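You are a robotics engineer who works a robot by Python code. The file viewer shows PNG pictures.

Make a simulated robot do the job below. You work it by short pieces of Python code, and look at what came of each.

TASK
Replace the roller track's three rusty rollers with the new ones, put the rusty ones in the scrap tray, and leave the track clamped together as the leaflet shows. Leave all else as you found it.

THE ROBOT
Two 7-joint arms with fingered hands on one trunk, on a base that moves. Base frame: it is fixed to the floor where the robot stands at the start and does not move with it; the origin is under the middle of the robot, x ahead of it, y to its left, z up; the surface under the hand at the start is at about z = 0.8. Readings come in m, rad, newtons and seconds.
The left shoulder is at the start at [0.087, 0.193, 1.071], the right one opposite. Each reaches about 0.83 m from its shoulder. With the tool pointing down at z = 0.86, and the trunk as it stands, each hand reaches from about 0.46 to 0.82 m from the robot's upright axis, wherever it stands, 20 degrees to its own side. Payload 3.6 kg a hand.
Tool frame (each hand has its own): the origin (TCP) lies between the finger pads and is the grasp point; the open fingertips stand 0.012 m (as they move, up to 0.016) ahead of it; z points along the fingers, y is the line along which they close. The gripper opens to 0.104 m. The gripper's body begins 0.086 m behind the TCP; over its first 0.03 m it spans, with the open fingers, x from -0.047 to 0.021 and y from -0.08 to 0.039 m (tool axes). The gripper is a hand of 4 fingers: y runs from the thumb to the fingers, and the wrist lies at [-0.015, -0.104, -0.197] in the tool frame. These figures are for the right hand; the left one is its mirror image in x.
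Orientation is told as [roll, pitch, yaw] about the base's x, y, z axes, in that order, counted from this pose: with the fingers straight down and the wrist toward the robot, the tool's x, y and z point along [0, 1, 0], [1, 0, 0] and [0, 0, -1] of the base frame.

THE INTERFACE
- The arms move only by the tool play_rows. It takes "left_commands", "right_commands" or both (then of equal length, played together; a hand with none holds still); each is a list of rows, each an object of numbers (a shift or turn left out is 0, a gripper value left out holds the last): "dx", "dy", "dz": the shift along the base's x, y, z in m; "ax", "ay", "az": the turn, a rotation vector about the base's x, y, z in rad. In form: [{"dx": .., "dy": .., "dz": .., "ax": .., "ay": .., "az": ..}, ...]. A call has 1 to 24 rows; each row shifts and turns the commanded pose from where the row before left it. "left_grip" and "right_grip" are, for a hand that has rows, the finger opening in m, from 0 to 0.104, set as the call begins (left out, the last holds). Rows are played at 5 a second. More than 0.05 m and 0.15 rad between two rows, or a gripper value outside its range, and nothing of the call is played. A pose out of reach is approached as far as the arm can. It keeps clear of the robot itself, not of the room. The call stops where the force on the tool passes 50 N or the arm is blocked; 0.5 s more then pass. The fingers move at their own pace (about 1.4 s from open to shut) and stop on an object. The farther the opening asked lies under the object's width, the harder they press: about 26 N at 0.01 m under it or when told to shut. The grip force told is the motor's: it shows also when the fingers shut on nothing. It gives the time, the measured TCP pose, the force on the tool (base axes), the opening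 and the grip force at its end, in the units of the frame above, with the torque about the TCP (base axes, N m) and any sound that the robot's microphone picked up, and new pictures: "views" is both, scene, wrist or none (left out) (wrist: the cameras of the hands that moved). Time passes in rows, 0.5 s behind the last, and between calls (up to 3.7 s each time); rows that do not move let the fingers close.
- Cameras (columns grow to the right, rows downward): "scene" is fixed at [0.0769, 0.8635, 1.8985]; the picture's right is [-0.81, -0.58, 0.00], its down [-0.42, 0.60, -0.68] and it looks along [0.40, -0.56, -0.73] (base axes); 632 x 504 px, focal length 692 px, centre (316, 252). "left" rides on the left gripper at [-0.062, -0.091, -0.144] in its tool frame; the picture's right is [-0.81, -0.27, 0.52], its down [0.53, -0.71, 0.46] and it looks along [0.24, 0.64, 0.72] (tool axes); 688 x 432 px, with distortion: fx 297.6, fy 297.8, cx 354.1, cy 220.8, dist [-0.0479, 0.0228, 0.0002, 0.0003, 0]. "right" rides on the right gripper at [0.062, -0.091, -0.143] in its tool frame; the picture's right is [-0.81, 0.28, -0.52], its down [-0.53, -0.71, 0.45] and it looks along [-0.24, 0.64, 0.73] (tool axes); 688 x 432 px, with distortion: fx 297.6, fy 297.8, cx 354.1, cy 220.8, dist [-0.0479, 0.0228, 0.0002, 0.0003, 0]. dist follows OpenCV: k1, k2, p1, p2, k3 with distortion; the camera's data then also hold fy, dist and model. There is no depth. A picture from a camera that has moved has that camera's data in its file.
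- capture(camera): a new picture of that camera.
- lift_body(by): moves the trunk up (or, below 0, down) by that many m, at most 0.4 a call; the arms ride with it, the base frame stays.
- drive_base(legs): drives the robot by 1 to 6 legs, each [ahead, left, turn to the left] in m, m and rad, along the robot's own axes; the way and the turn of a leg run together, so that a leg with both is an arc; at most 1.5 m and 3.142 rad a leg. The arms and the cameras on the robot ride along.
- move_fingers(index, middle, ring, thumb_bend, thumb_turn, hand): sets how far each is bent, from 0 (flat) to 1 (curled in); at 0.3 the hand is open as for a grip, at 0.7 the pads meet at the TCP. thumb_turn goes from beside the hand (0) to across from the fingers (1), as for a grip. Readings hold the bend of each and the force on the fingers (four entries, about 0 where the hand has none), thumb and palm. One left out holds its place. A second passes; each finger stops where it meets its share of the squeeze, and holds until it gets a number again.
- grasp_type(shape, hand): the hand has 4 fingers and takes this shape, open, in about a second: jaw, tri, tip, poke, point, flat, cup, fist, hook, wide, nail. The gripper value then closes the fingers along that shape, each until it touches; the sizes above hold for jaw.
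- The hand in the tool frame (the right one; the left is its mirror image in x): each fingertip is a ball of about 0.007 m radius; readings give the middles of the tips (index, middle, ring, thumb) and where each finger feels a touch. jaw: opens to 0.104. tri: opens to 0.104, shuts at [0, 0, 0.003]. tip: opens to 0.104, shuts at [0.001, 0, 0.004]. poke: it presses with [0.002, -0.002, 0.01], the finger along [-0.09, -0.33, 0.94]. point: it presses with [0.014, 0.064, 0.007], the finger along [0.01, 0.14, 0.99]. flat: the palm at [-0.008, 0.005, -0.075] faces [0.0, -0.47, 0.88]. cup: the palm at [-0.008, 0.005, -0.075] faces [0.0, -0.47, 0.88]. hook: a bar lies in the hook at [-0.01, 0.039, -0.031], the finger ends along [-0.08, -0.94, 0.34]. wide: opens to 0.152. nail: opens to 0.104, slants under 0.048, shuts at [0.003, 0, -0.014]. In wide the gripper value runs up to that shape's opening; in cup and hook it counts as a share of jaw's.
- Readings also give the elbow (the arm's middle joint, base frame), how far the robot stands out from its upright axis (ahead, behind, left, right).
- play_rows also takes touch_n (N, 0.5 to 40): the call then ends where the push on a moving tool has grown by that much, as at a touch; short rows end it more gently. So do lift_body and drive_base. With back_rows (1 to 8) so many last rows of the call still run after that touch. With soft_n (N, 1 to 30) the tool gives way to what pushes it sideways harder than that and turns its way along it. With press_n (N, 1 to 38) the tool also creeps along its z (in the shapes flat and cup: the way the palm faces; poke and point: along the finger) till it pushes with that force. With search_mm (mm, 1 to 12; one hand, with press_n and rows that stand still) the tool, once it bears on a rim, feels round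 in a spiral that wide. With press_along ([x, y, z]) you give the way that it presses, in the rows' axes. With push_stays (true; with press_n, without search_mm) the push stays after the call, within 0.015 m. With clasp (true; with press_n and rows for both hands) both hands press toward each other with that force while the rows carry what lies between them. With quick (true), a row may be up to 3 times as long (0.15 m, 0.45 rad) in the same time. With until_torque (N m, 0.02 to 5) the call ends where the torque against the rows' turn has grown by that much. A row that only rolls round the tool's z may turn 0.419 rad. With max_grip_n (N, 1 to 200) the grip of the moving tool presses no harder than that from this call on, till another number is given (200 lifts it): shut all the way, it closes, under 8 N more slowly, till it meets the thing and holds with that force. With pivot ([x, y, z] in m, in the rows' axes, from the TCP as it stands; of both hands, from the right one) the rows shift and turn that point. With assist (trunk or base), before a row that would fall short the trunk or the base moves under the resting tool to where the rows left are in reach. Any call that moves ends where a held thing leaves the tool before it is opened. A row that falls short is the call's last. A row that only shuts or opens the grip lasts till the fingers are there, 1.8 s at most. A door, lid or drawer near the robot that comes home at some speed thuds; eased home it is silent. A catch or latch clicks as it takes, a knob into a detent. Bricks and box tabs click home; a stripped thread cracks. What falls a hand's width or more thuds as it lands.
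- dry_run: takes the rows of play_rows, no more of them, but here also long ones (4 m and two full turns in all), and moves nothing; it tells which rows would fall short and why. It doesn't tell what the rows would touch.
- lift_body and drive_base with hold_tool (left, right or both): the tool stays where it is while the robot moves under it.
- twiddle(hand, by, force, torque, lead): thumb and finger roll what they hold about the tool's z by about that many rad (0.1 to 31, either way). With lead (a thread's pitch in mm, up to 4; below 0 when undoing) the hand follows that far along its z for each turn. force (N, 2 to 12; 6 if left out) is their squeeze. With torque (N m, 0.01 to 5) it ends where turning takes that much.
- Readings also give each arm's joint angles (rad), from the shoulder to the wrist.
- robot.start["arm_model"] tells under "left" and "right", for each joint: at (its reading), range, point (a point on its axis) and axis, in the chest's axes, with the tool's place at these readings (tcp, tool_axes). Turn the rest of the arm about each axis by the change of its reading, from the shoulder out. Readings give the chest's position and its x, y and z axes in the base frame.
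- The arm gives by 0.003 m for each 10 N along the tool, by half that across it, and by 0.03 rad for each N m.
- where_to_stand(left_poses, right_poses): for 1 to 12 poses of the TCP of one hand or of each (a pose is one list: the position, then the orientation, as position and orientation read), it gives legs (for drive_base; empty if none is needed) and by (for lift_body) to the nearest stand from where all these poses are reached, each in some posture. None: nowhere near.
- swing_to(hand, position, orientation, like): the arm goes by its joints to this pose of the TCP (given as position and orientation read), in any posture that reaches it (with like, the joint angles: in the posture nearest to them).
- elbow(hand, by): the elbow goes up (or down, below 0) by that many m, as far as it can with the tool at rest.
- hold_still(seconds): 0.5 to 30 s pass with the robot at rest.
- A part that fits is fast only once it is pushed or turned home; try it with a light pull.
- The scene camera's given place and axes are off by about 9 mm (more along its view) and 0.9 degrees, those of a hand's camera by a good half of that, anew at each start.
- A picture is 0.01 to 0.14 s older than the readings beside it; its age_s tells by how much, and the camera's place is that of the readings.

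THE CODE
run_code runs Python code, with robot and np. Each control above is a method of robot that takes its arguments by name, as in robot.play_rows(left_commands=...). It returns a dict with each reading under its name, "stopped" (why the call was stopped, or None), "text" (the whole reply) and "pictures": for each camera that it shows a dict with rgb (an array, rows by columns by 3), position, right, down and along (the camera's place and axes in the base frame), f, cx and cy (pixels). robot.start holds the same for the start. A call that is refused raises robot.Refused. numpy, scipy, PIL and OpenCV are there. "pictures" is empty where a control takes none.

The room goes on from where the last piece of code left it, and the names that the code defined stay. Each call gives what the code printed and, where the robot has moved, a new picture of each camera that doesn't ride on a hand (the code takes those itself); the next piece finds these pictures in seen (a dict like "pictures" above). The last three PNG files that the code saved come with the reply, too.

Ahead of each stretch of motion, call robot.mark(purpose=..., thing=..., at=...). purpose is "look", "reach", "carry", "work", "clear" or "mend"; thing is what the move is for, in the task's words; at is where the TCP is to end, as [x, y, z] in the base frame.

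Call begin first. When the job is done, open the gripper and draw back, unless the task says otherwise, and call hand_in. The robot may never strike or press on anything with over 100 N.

Request:
begin()

```text
The code runs in /workdir/runs/start0.
clock: 0.0
left_position: [0.5587, 0.1671, 1.091]
left_orientation: [0.0, 0.001, -0.001]
left_force: [-0.5, -0.4, -0.1]
left_wrist_torque: [0.0, 0.0, -0.01]
left_gripper_width: 0.1036
left_grip_force: 0.1
left_shape: jaw
left_bend: [0.3, 0.3, 0.3, 0.3, 0.97]
left_finger forces: [0.1, 0.0, 0.1, 0.0, 0.1, 0.0]
left_fingertips: [[-0.006, 0.0579, 0.0026], [0.0111, 0.0593, 0.0039], [0.0278, 0.0593, -0.0002], [0.0001, -0.0589, 0.0017]]
left_joint angles: [2.115, 0.606, -0.726, 1.765, 1.044, -2.011, 0.796]
left_elbow: [0.356, 0.3534, 1.0772]
right_position: [0.5248, -0.1879, 1.1126]
right_orientation: [0.0, -0.002, -0.001]
right_force: [1.1, -0.7, 0.6]
right_wrist_torque: [0.01, 0.02, 0.01]
right_gripper_width: 0.1037
right_grip_force: 0.2
right_shape: jaw
right_bend: [0.3, 0.3, 0.3, 0.3, 0.97]
right_finger forces: [0.0, 0.0, 0.0, 0.0, 0.0, 0.0]
right_fingertips: [[0.0057, 0.0581, 0.0024], [-0.011, 0.0588, 0.0048], [-0.0288, 0.0592, -0.0008], [0.0003, -0.0589, 0.0014]]
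right_joint angles: [2.238, 0.745, -0.817, 1.833, -1.915, 1.979, -2.285]
right_elbow: [0.3279, -0.3869, 1.1074]
trunk travel left (down, up): [-0.3, 0.236]
robot x, y, heading: [0.0014, -0.0006, -0.001]
stands out: [0.634, 0.284, 0.432, 0.467]
chest position: [0.0704, -0.0005, 1.0811]
chest axes: [[0.8266, 0.0, -0.5628], [0.0, 1.0, 0.0], [0.5628, 0.0, 0.8266]]
at 0 s; pictures: scene
```

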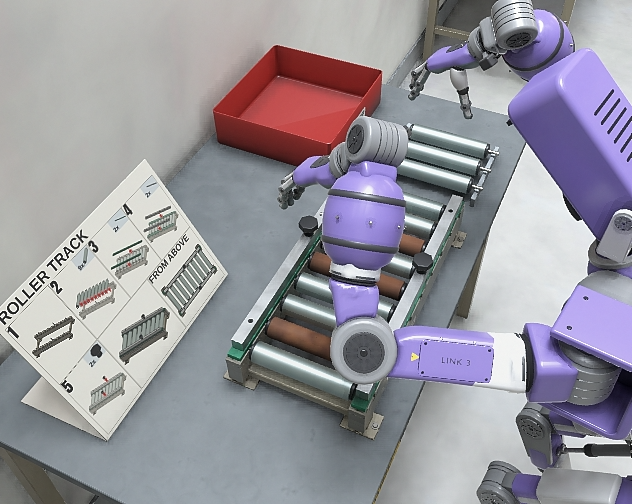

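```python
from PIL import Image
import cv2, json
print(robot.start.keys())
def save(p,name,scale=1):
    im=Image.fromarray(p['rgb'])
    if scale!=1: im=im.resize((int(im.width*scale),int(im.height*scale)),Image.LANCZOS)
    im.save(name)
P={}
for c in ['scene','left','right']:
    r=robot.capture(camera=c)
    P[c]=r['pictures'][c]
    print(c,{k:v for k,v in P[c].items() if k!='rgb'})
save(P['scene'],'s.png',2.5)
save(P['left'],'l.png',2)
save(P['right'],'r.png',2)
print(robot.start['arm_model'])
```

```text
dict_keys(['stopped', 'text', 'clock', 'left_position', 'left_orientation', 'left_force', 'left_wrist_torque', 'left_gripper_width', 'left_grip_force', 'left_shape', 'left_bend', 'left_finger forces', 'left_fingertips', 'left_joint angles', 'left_elbow', 'right_position', 'right_orientation', 'right_force', 'right_wrist_torque', 'right_gripper_width', 'right_grip_force', 'right_shape', 'right_bend', 'right_finger forces', 'right_fingertips', 'right_joint angles', 'right_elbow', 'trunk travel left (down, up)', 'robot x, y, heading', 'stands out', 'chest position', 'chest axes', 'pictures', 'arm_model'])
scene {'position': array([0.0769, 0.8635, 1.8985]), 'right': array([-0.8145, -0.5802,  0.    ]), 'down': array([-0.4239,  0.5951, -0.6827]), 'along': array([ 0.3961, -0.5561, -0.7307]), 'f': 692.4, 'cx': 316.0, 'cy': 252.0, 'age_s': 0.09}
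left {'position': array([0.4676, 0.1037, 1.2352]), 'right': array([-0.2735, -0.8103, -0.5183]), 'down': array([-0.7142,  0.5321, -0.4547]), 'along': array([ 0.6442,  0.2458, -0.7242]), 'f': 297.6, 'cx': 354.1, 'cy': 220.8, 'fy': 297.8, 'dist': array([-0.0479,  0.0228,  0.0002,  0.0003,  0.    ]), 'model': 'radial', 'age_s': 0.109}
right {'position': array([ 0.4362, -0.1271,  1.2558]), 'right': array([ 0.274 , -0.8109,  0.5172]), 'down': array([-0.7132, -0.5321, -0.4564]), 'along': array([ 0.6453, -0.2439, -0.724 ]), 'f': 297.6, 'cx': 354.1, 'cy': 220.8, 'fy': 297.8, 'dist': array([-0.0479,  0.0228,  0.0002,  0.0003,  0.    ]), 'model': 'radial', 'age_s': 0.097}
{'left': {'at': [2.11551, 0.60476, -0.72658, 1.76488, 1.04301, -2.0101, 0.795], 'range': [[-1.15192, 2.96706], [-0.40143, 2.56563], [-2.56563, 2.56563], [0.03491, 2.51327], [-2.86234, 2.86234], [-2.00713, 2.00713], [-3.00197, 3.00197]], 'point': [[0.02, 0.1246, 0.0], [0.02, 0.1926, 0.0], [0.0859, 0.2458, 0.0399], [0.2376, 0.3541, 0.1573], [0.2391, 0.3077, 0.2422], [0.2002, 0.1813, 0.3865], [0.2523, 0.1813, 0.3688]], 'axis': [[0.0, -1.0, 0.0], [-0.5181, 0.0, 0.8553], [-0.7036, -0.5686, -0.4262], [0.7077, -0.6149, -0.3479], [0.1988, 0.6459, -0.7371], [-0.2294, -0.7006, -0.6757], [-0.9469, -0.0001, 0.3215]], 'slides': [False, False, False, False, False, False, False], 'tcp': [0.3975, 0.1663, 0.2822], 'tool_axes': [[-0.0002, 1.0, -0.0003], [0.8266, 0.0003, 0.5627], [0.5627, -0.0002, -0.8266]]}, 'right': {'at': [2.23821, 0.74473, -0.81681, 1.83294, -1.91393, 1.9799, -2.28516], 'range': [[-1.15192, 2.96706], [-0.40143, 2.56563], [-2.56563, 2.56563], [0.03491, 2.51327], [-2.86234, 2.86234], [-2.00713, 2.00713], [-3.00197, 3.00197]], 'point': [[0.02, -0.1246, 0.0], [0.02, -0.1926, 0.0], [0.0741, -0.2561, 0.0426], [0.1991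, -0.3885, 0.1666], [0.1982, -0.3396, 0.25], [0.1621, -0.2038, 0.3864], [0.2142, -0.2038, 0.3688]], 'axis': [[0.0, -1.0, 0.0], [0.6189, 0.0, -0.7854], [0.5775, -0.6778, 0.4551], [-0.8156, -0.5033, 0.2853], [-0.1841, 0.6933, 0.6968], [-0.2422, 0.655, -0.7157], [0.9472, -0.0001, -0.3205]], 'slides': [False, False, False, False, False, False, False], 'tcp': [0.3596, -0.1889, 0.2824], 'tool_axes': [[0.0, 1.0, -0.0002], [0.8261, 0.0001, 0.5636], [0.5636, -0.0002, -0.8261]]}}
at 0 s; pictures: s.png, l.png, r.png
```

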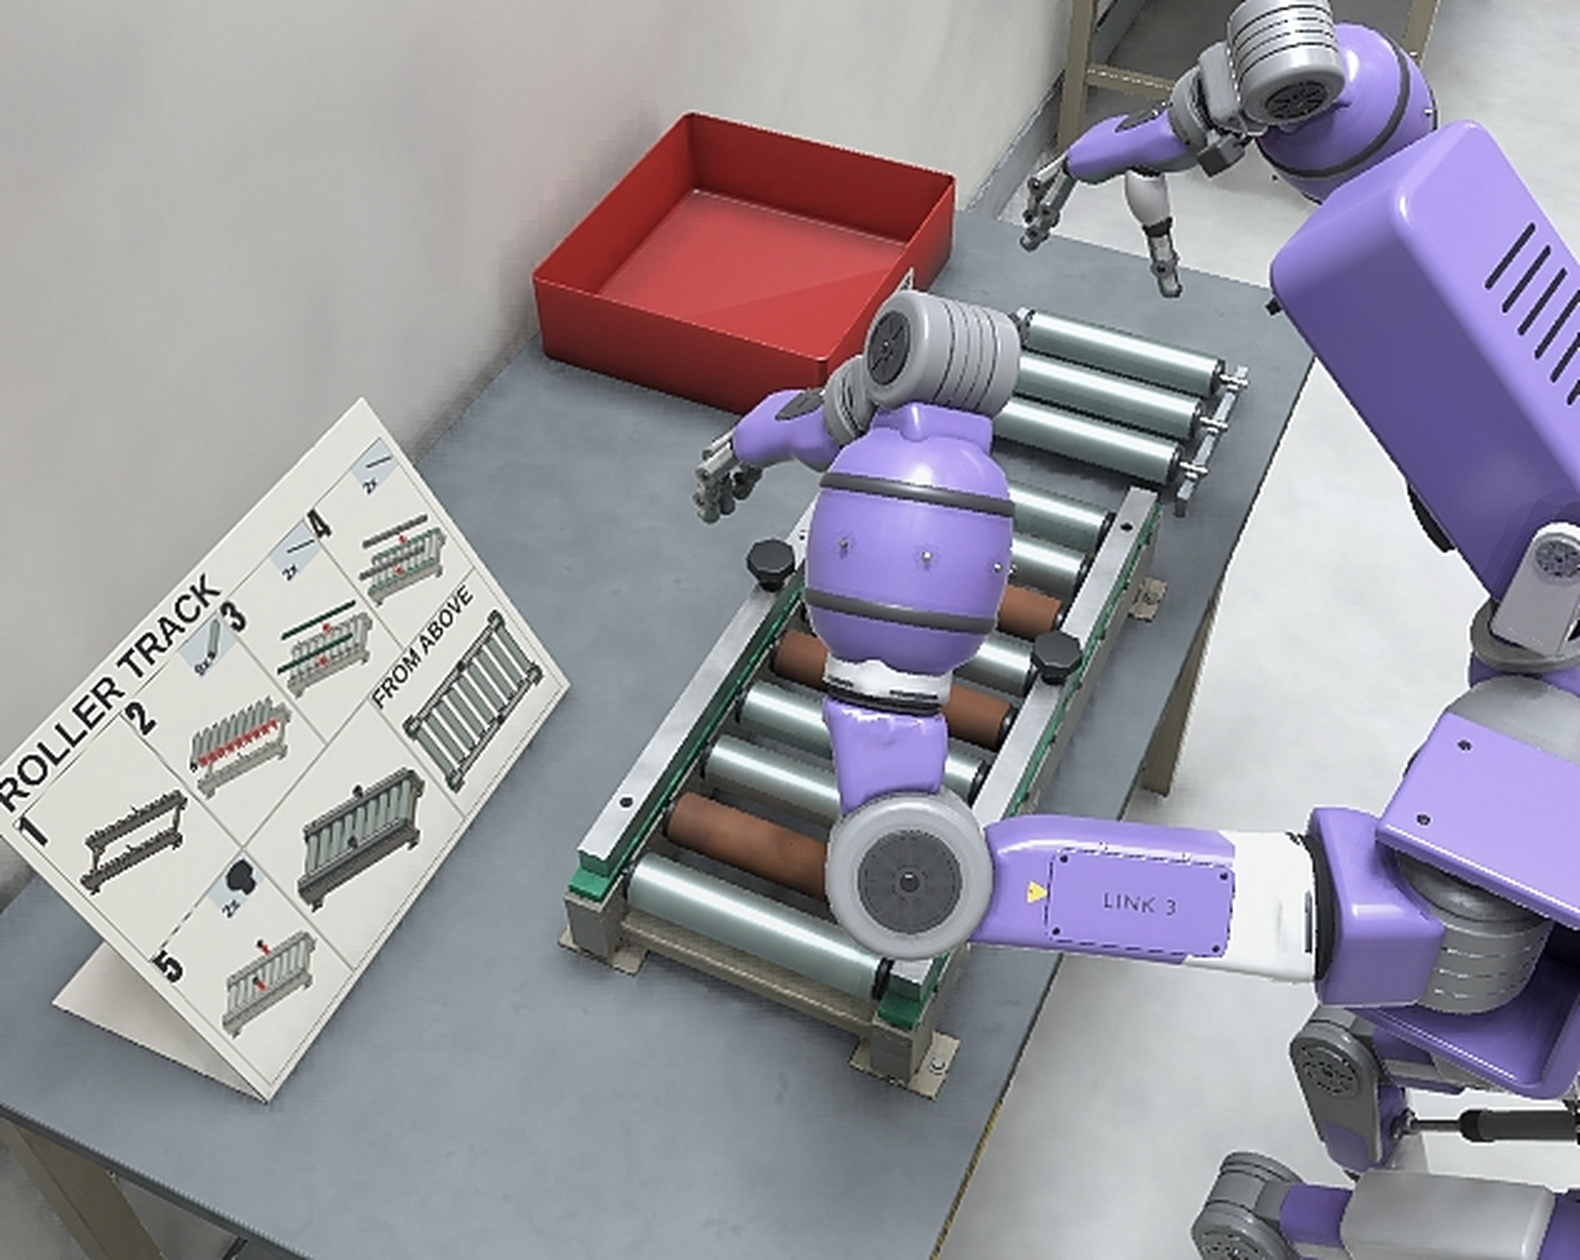

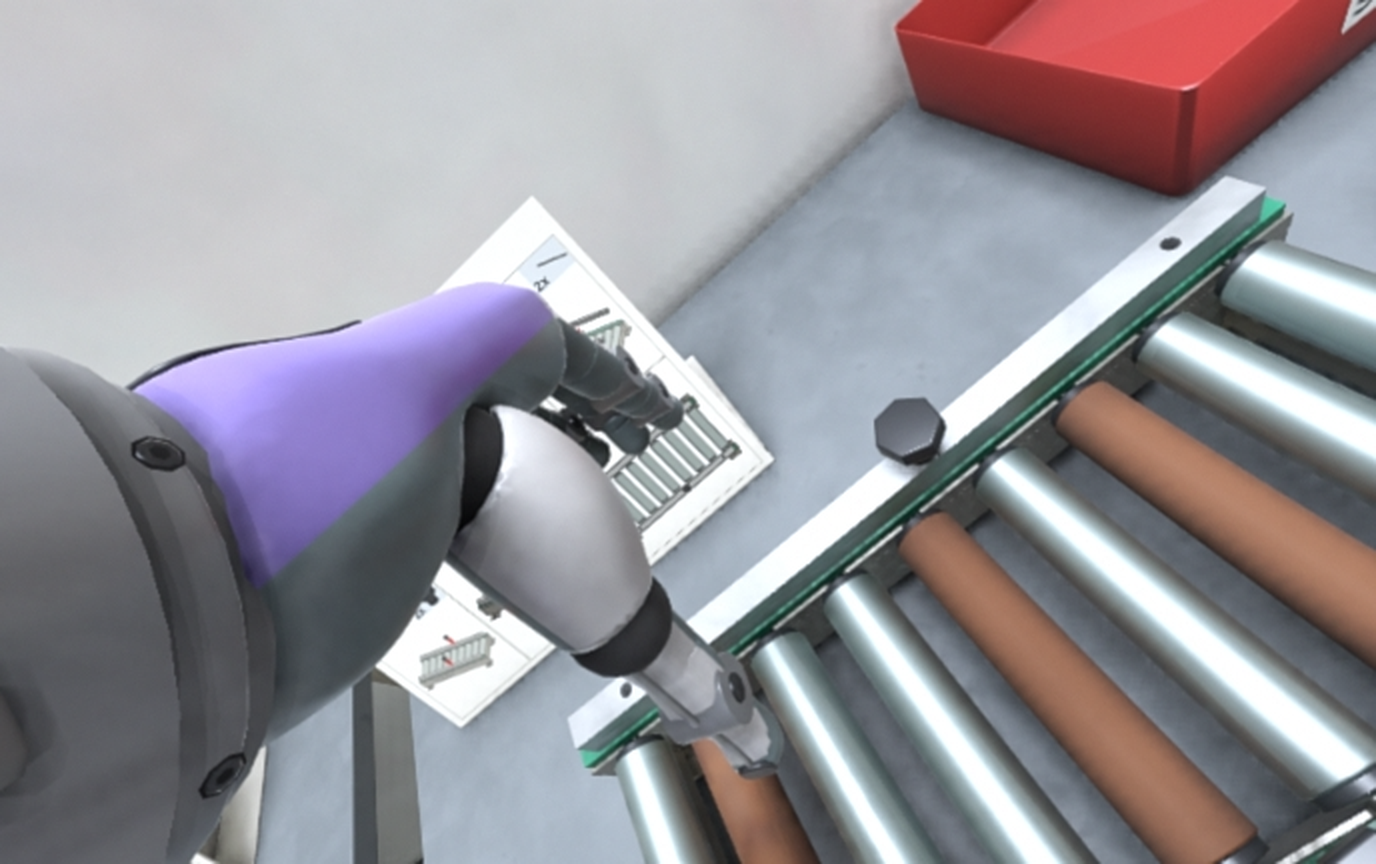

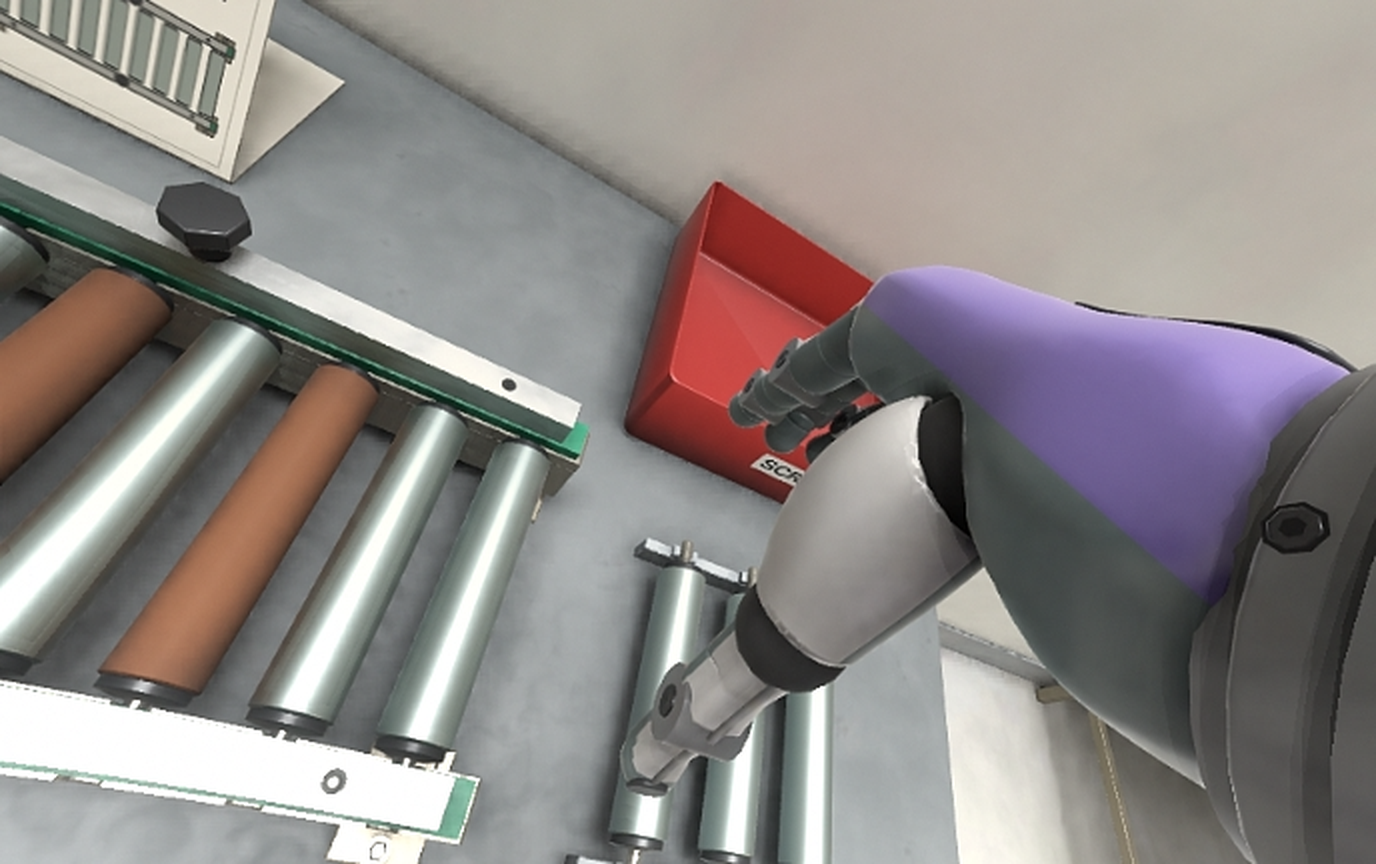

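```python
def crop(p,box,name,scale=6):
    im=Image.fromarray(p['rgb']).crop(box)
    im=im.resize((int(im.width*scale),int(im.height*scale)),Image.BICUBIC); im.save(name)
# average several scene captures
ims=[robot.capture(camera='scene')['pictures']['scene']['rgb'].astype(float) for i in range(6)]
S0=dict(P['scene']); S0['rgb']=np.mean(ims,0).astype(np.uint8)
src=np.float32([[-16,346],[145,159],[228,273],[107,441]])
dst=np.float32([[0,0],[1500,0],[1500,1000],[0,1000]])
H=cv2.getPerspectiveTransform(src,dst)
Image.fromarray(cv2.warpPerspective(S0['rgb'],H,(1500,1000),flags=cv2.INTER_CUBIC)).save('a.png')
crop(S0,(210,200,400,450),'b.png',5)
crop(S0,(370,110,520,330),'c.png',6)
```

```text
at 0 s; pictures: a.png, b.png, c.png
```

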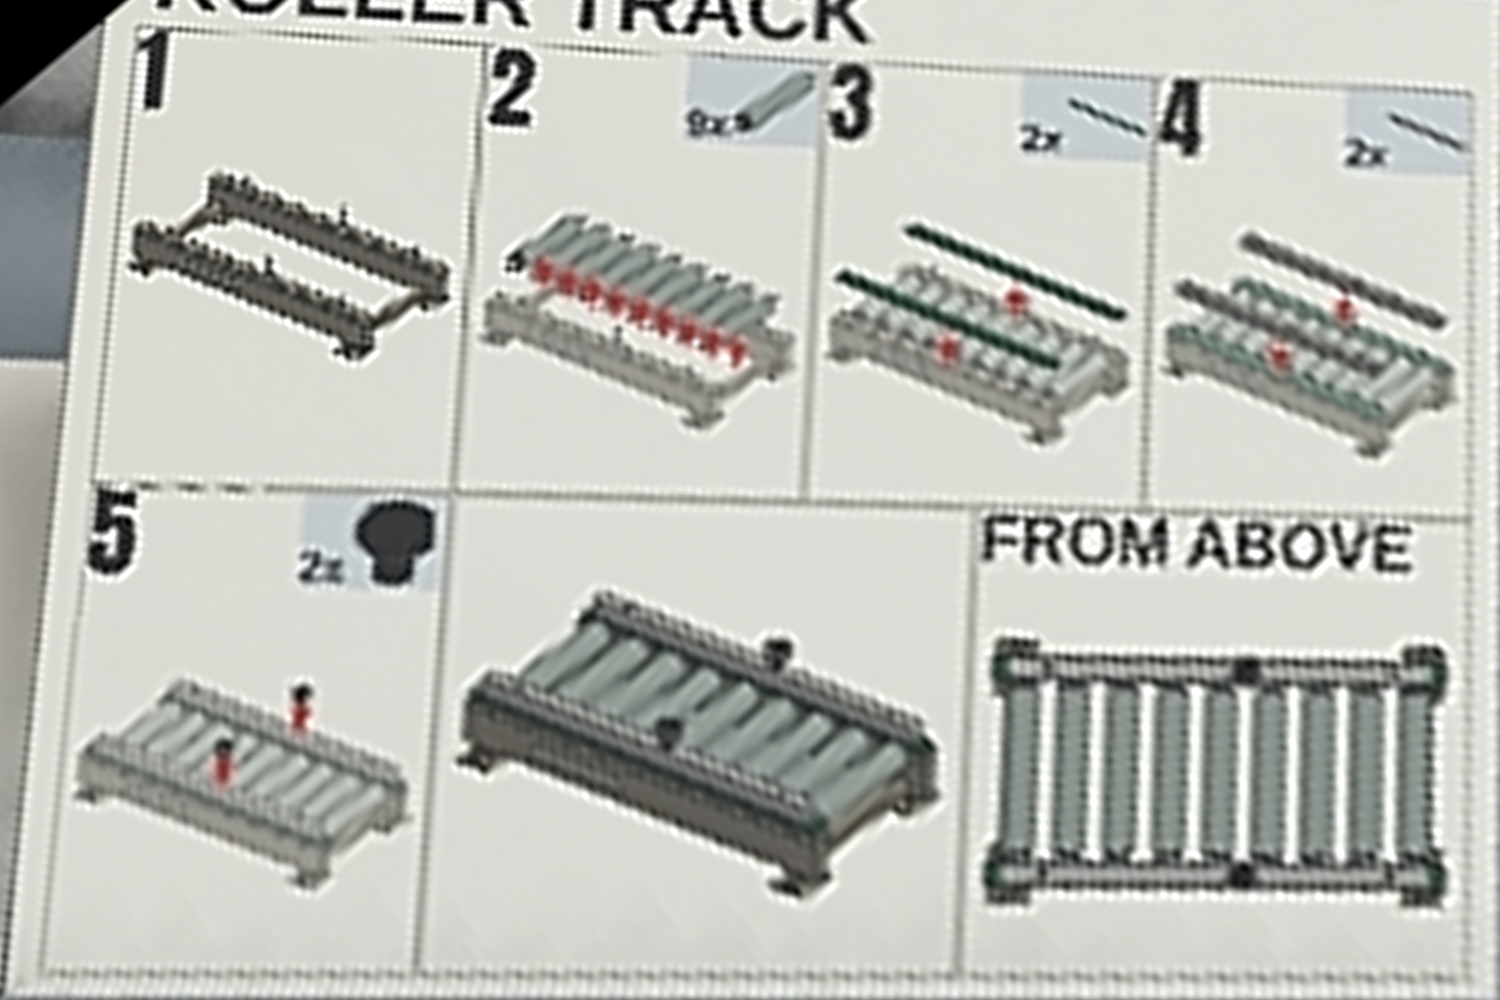

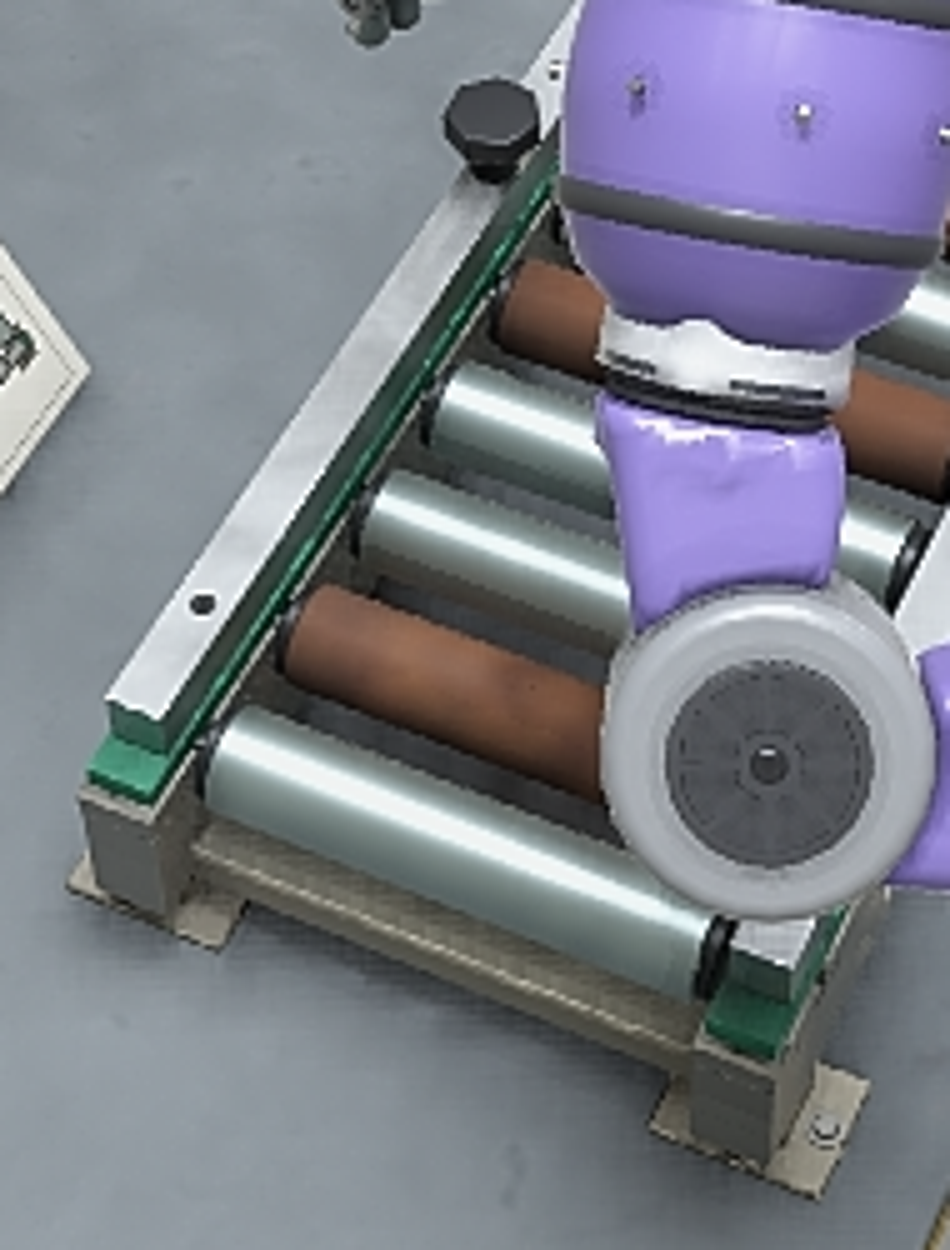

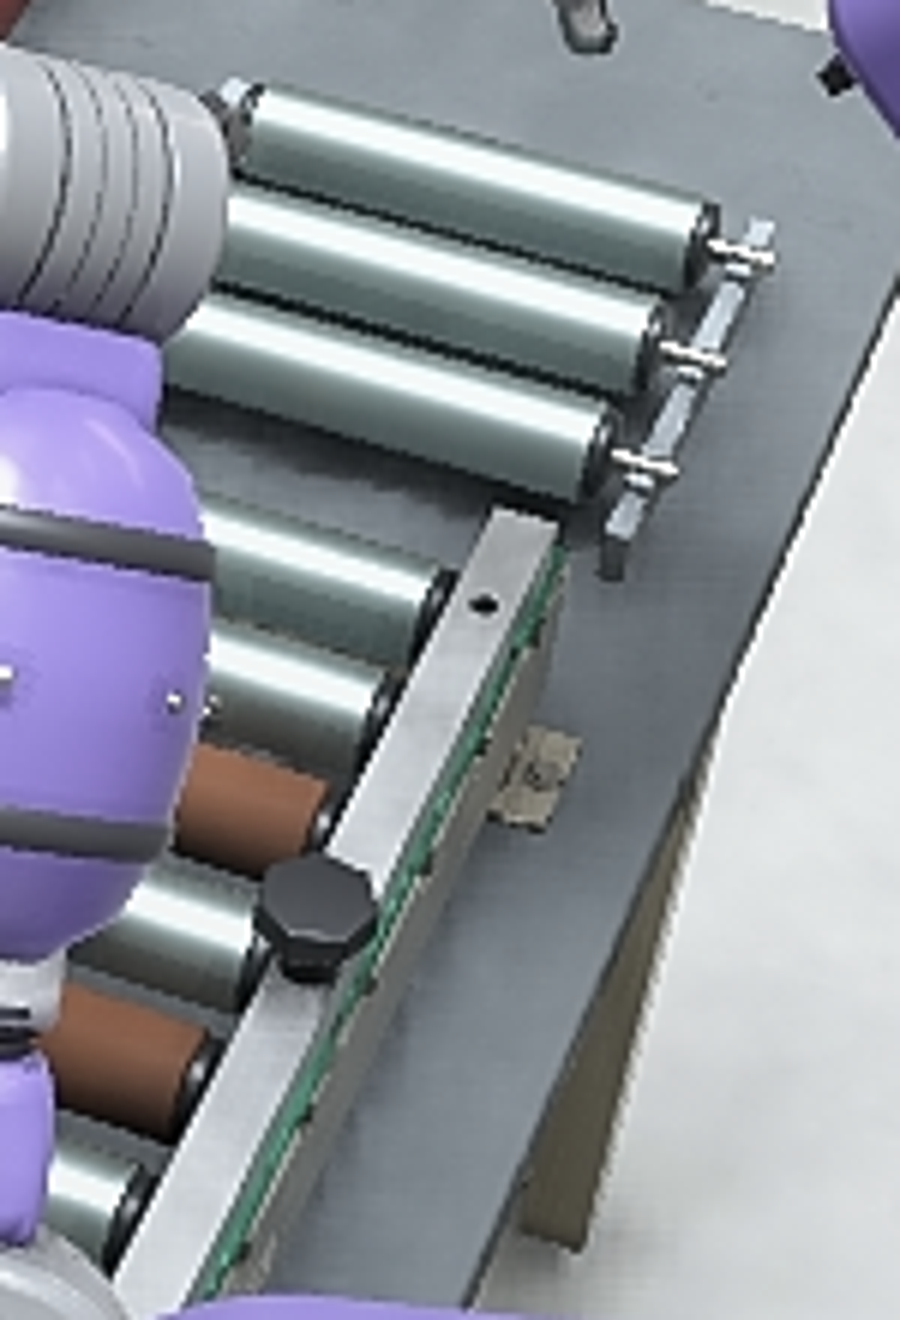

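```python
from scipy.spatial.transform import Rotation as Rot
from scipy.optimize import least_squares
np.set_printoptions(precision=4,suppress=True,linewidth=160)
def K(p): return np.array([[p['f'],0,p['cx']],[0,p.get('fy',p['f']),p['cy']],[0,0,1.]])
def Rc(p): return np.array([p['right'],p['down'],p['along']]).T
def ray(p,uv):
    d=np.array(p.get('dist',np.zeros(5)),float)
    n=cv2.undistortPoints(np.array([[uv]],float),K(p),d)[0,0]
    v=Rc(p)@np.array([n[0],n[1],1.]); return np.array(p['position']),v/np.linalg.norm(v)
def proj(p,X):
    X=np.atleast_2d(X).astype(float); Y=(X-p['position'])@Rc(p)
    d=np.array(p.get('dist',np.zeros(5)),float)
    uv,_=cv2.projectPoints(Y,np.zeros(3),np.zeros(3),K(p),d); return uv[:,0].squeeze()
def onz(p,uv,z):
    o,v=ray(p,uv); return o+v*(z-o[2])/v[2]
def tri(obs):
    A=np.zeros((3,3));b=np.zeros(3)
    for p,uv in obs:
        o,v=ray(p,uv);M=np.eye(3)-np.outer(v,v);A+=M;b+=M@o
    X=np.linalg.solve(A,b)
    return X,[np.round(proj(p,X)-np.array(uv),1) for p,uv in obs]
L0,R0=P['left'],P['right']
print('farknob',tri([(S0,(308.4,224.2)),(L0,(454.5,214.5)),(R0,(101.5,104.5))]))
print('farknob LR',tri([(L0,(454.5,214.5)),(R0,(101.5,104.5))]))
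print('far hole R',tri([(L0,(585,122)),(R0,(254.5,192))]))
print('far hole L',tri([(S0,(250.6,320.6)),(L0,(313,345))]))
print('near hole R',tri([(S0,(450.7,210.5)),(R0,(167,390.5))]))
print('tray corner near-left top',tri([(S0,(329,143.5)),(L0,(594,45)),(R0,(336,189))]))
print('tray corner far-left top',tri([(S0,(213.5,110)),(L0,(448,14)),(R0,(359,91))]))
print('leaflet corner',tri([(S0,(228,274)),(L0,(387,230)),(R0,(116,91))]))
crop(L0,(380,60,688,300),'a.png',5)
crop(R0,(50,60,330,260),'b.png',5)
crop(R0,(0,250,430,432),'c.png',4)
```

```text
farknob (array([0.6518, 0.087 , 0.9447]), [array([-1.4, -0.1]), array([ 3.2, -1.3]), array([-3.2, -0.5])])
farknob LR (array([0.6582, 0.0902, 0.9368]), [array([-0.2, -0.5]), array([-0.4,  0.4])])
far hole R (array([ 0.6958, -0.0934,  0.9004]), [array([0.2, 0.2]), array([ 0.2, -0.2])])
far hole L (array([0.608 , 0.3208, 0.9197]), [array([-1. , -0.8]), array([0.9, 1.7])])
near hole R (array([ 0.4496, -0.1352,  0.9209]), [array([0.1, 0. ]), array([ 0. , -0.1])])
tray corner near-left top (array([ 0.7995, -0.1958,  0.8921]), [array([-1.8,  1.2]), array([ 6.4, -3.7]), array([-0.9, -0.9])])
tray corner far-left top (array([ 1.1035, -0.1388,  0.8964]), [array([-1.4,  0.2]), array([ 3.1, -3.2]), array([-2.1, -0.3])])
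leaflet corner (array([0.7864, 0.1914, 0.8055]), [array([-1.5, -0.3]), array([ 2.7, -1.2]), array([-3.5, -0.9])])
at 0 s; pictures: a.png, b.png, c.png
```

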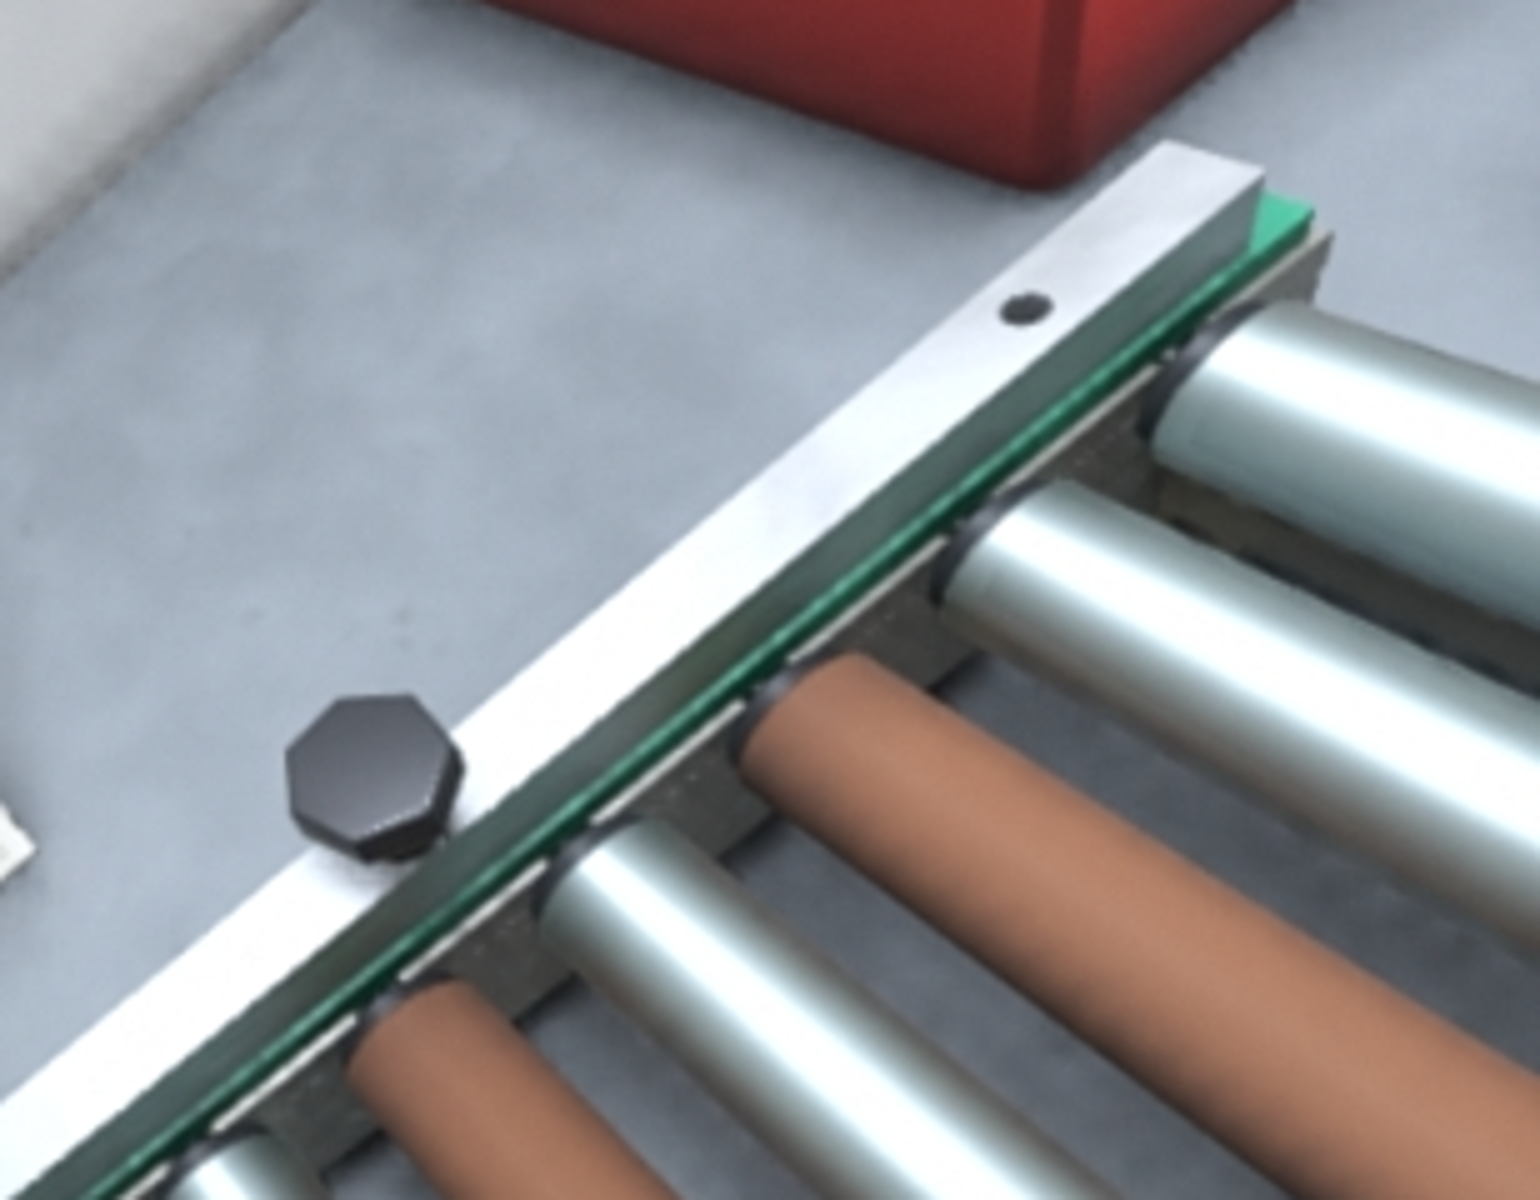

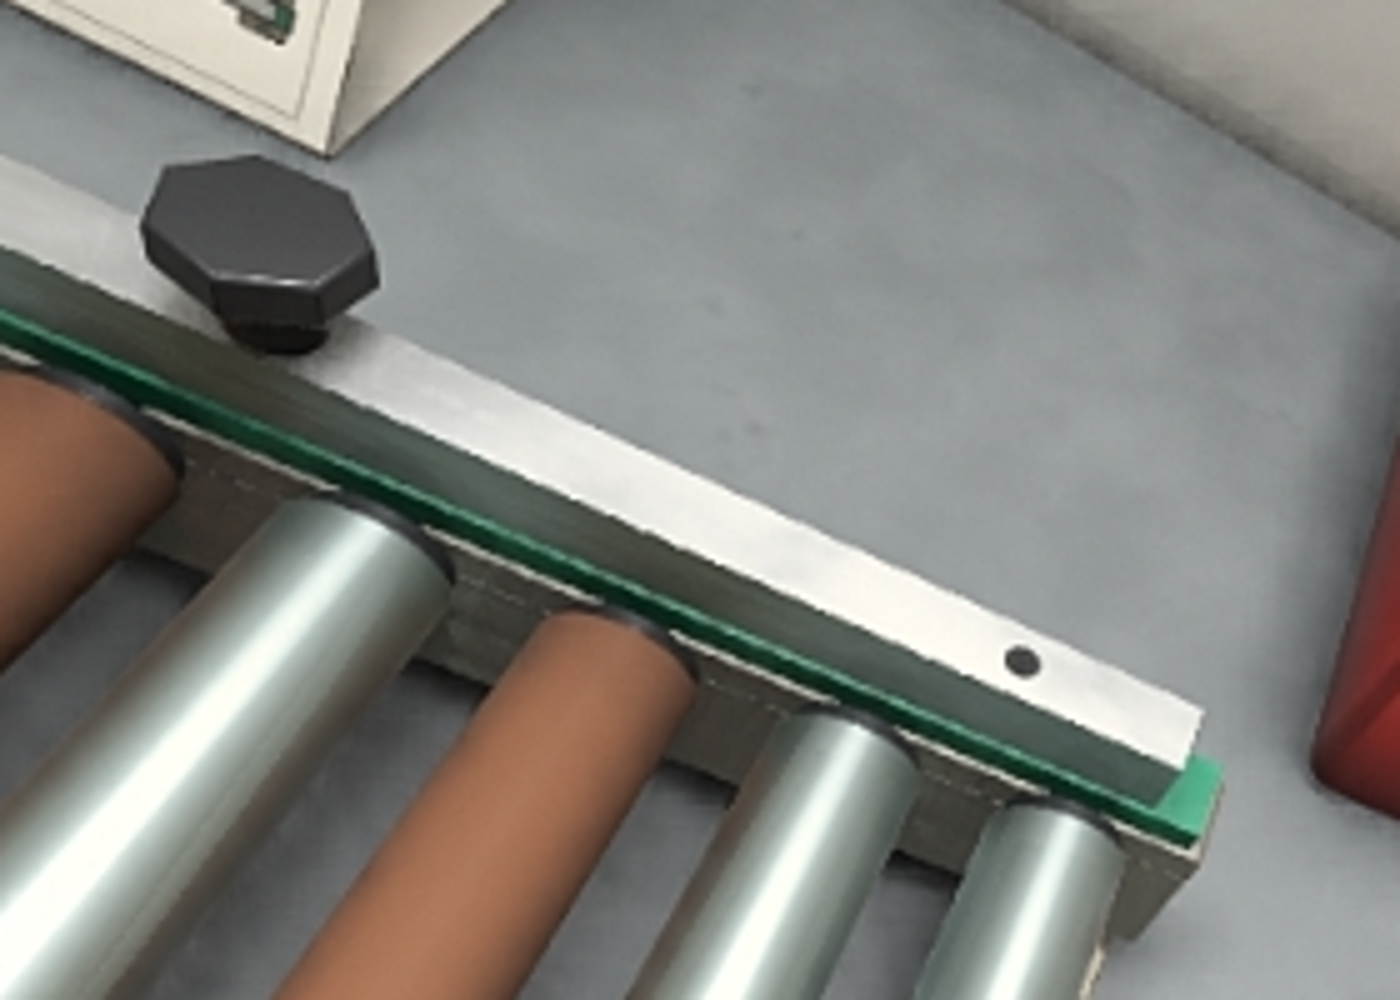

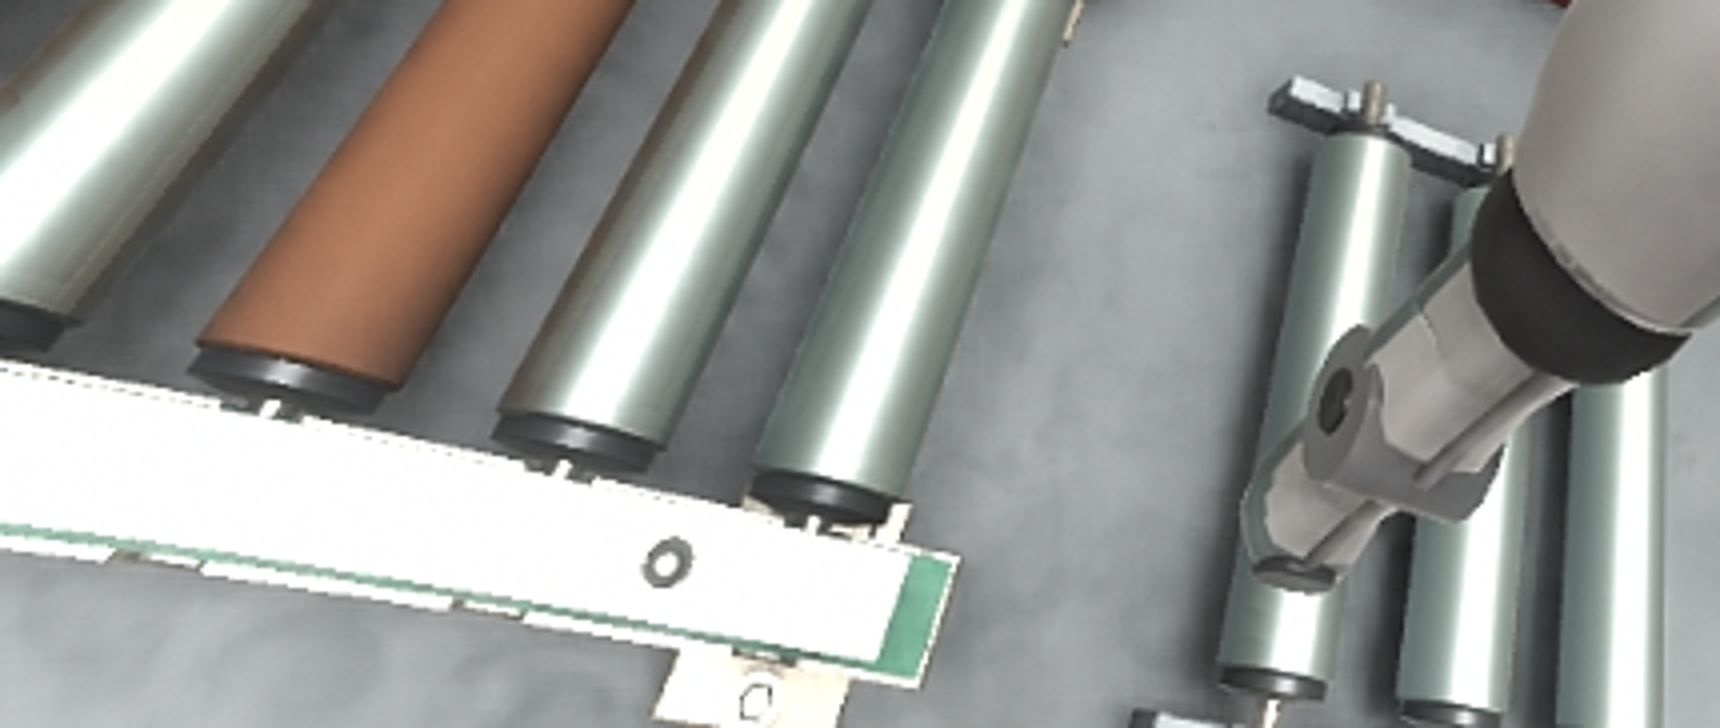

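```python
def ortho(p,z,xr,yr,res=0.001,grid=0.1,name=None):
    xs=np.arange(xr[1],xr[0],-res); ys=np.arange(yr[1],yr[0],-res)
    X,Y=np.meshgrid(xs,ys,indexing='ij')
    pts=np.stack([X.ravel(),Y.ravel(),np.full(X.size,z)],1)
    C=(pts-p['position'])@Rc(p)
    x=C[:,0]/C[:,2];y=C[:,1]/C[:,2]
    d=np.array(p.get('dist',np.zeros(5)));r2=x*x+y*y
    k=1+d[0]*r2+d[1]*r2*r2
    u=(x*k+2*d[2]*x*y+d[3]*(r2+2*x*x))*p['f']+p['cx'];v=(y*k+d[2]*(r2+2*y*y)+2*d[3]*x*y)*p.get('fy',p['f'])+p['cy']
    u[C[:,2]<0.01]=-10
    im=cv2.remap(p['rgb'],u.reshape(X.shape).astype(np.float32),v.reshape(X.shape).astype(np.float32),cv2.INTER_CUBIC)
    if grid:
        for gx in np.arange(np.ceil(xr[0]/grid)*grid,xr[1],grid):
            r=int(round((xr[1]-gx)/res));cv2.line(im,(0,r),(im.shape[1],r),(255,255,0),1);cv2.putText(im,'%.2f'%gx,(2,r-2),0,0.5,(255,255,0),1)
        for gy in np.arange(np.ceil(yr[0]/grid)*grid,yr[1],grid):
            c=int(round((yr[1]-gy)/res));cv2.line(im,(c,0),(c,im.shape[0]),(255,255,0),1);cv2.putText(im,'%.2f'%gy,(c+2,14),0,0.5,(255,255,0),1)
    if name: Image.fromarray(im).save(name)
    return im
_=ortho(S0,0.8,(0.15,1.2),(-0.7,0.85),name='a.png')
_=ortho(R0,0.8,(0.15,1.2),(-0.7,0.85),name='b.png')
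_=ortho(L0,0.8,(0.15,1.2),(-0.7,0.85),name='c.png')
```

```text
at 0 s; pictures: a.png, b.png, c.png
```

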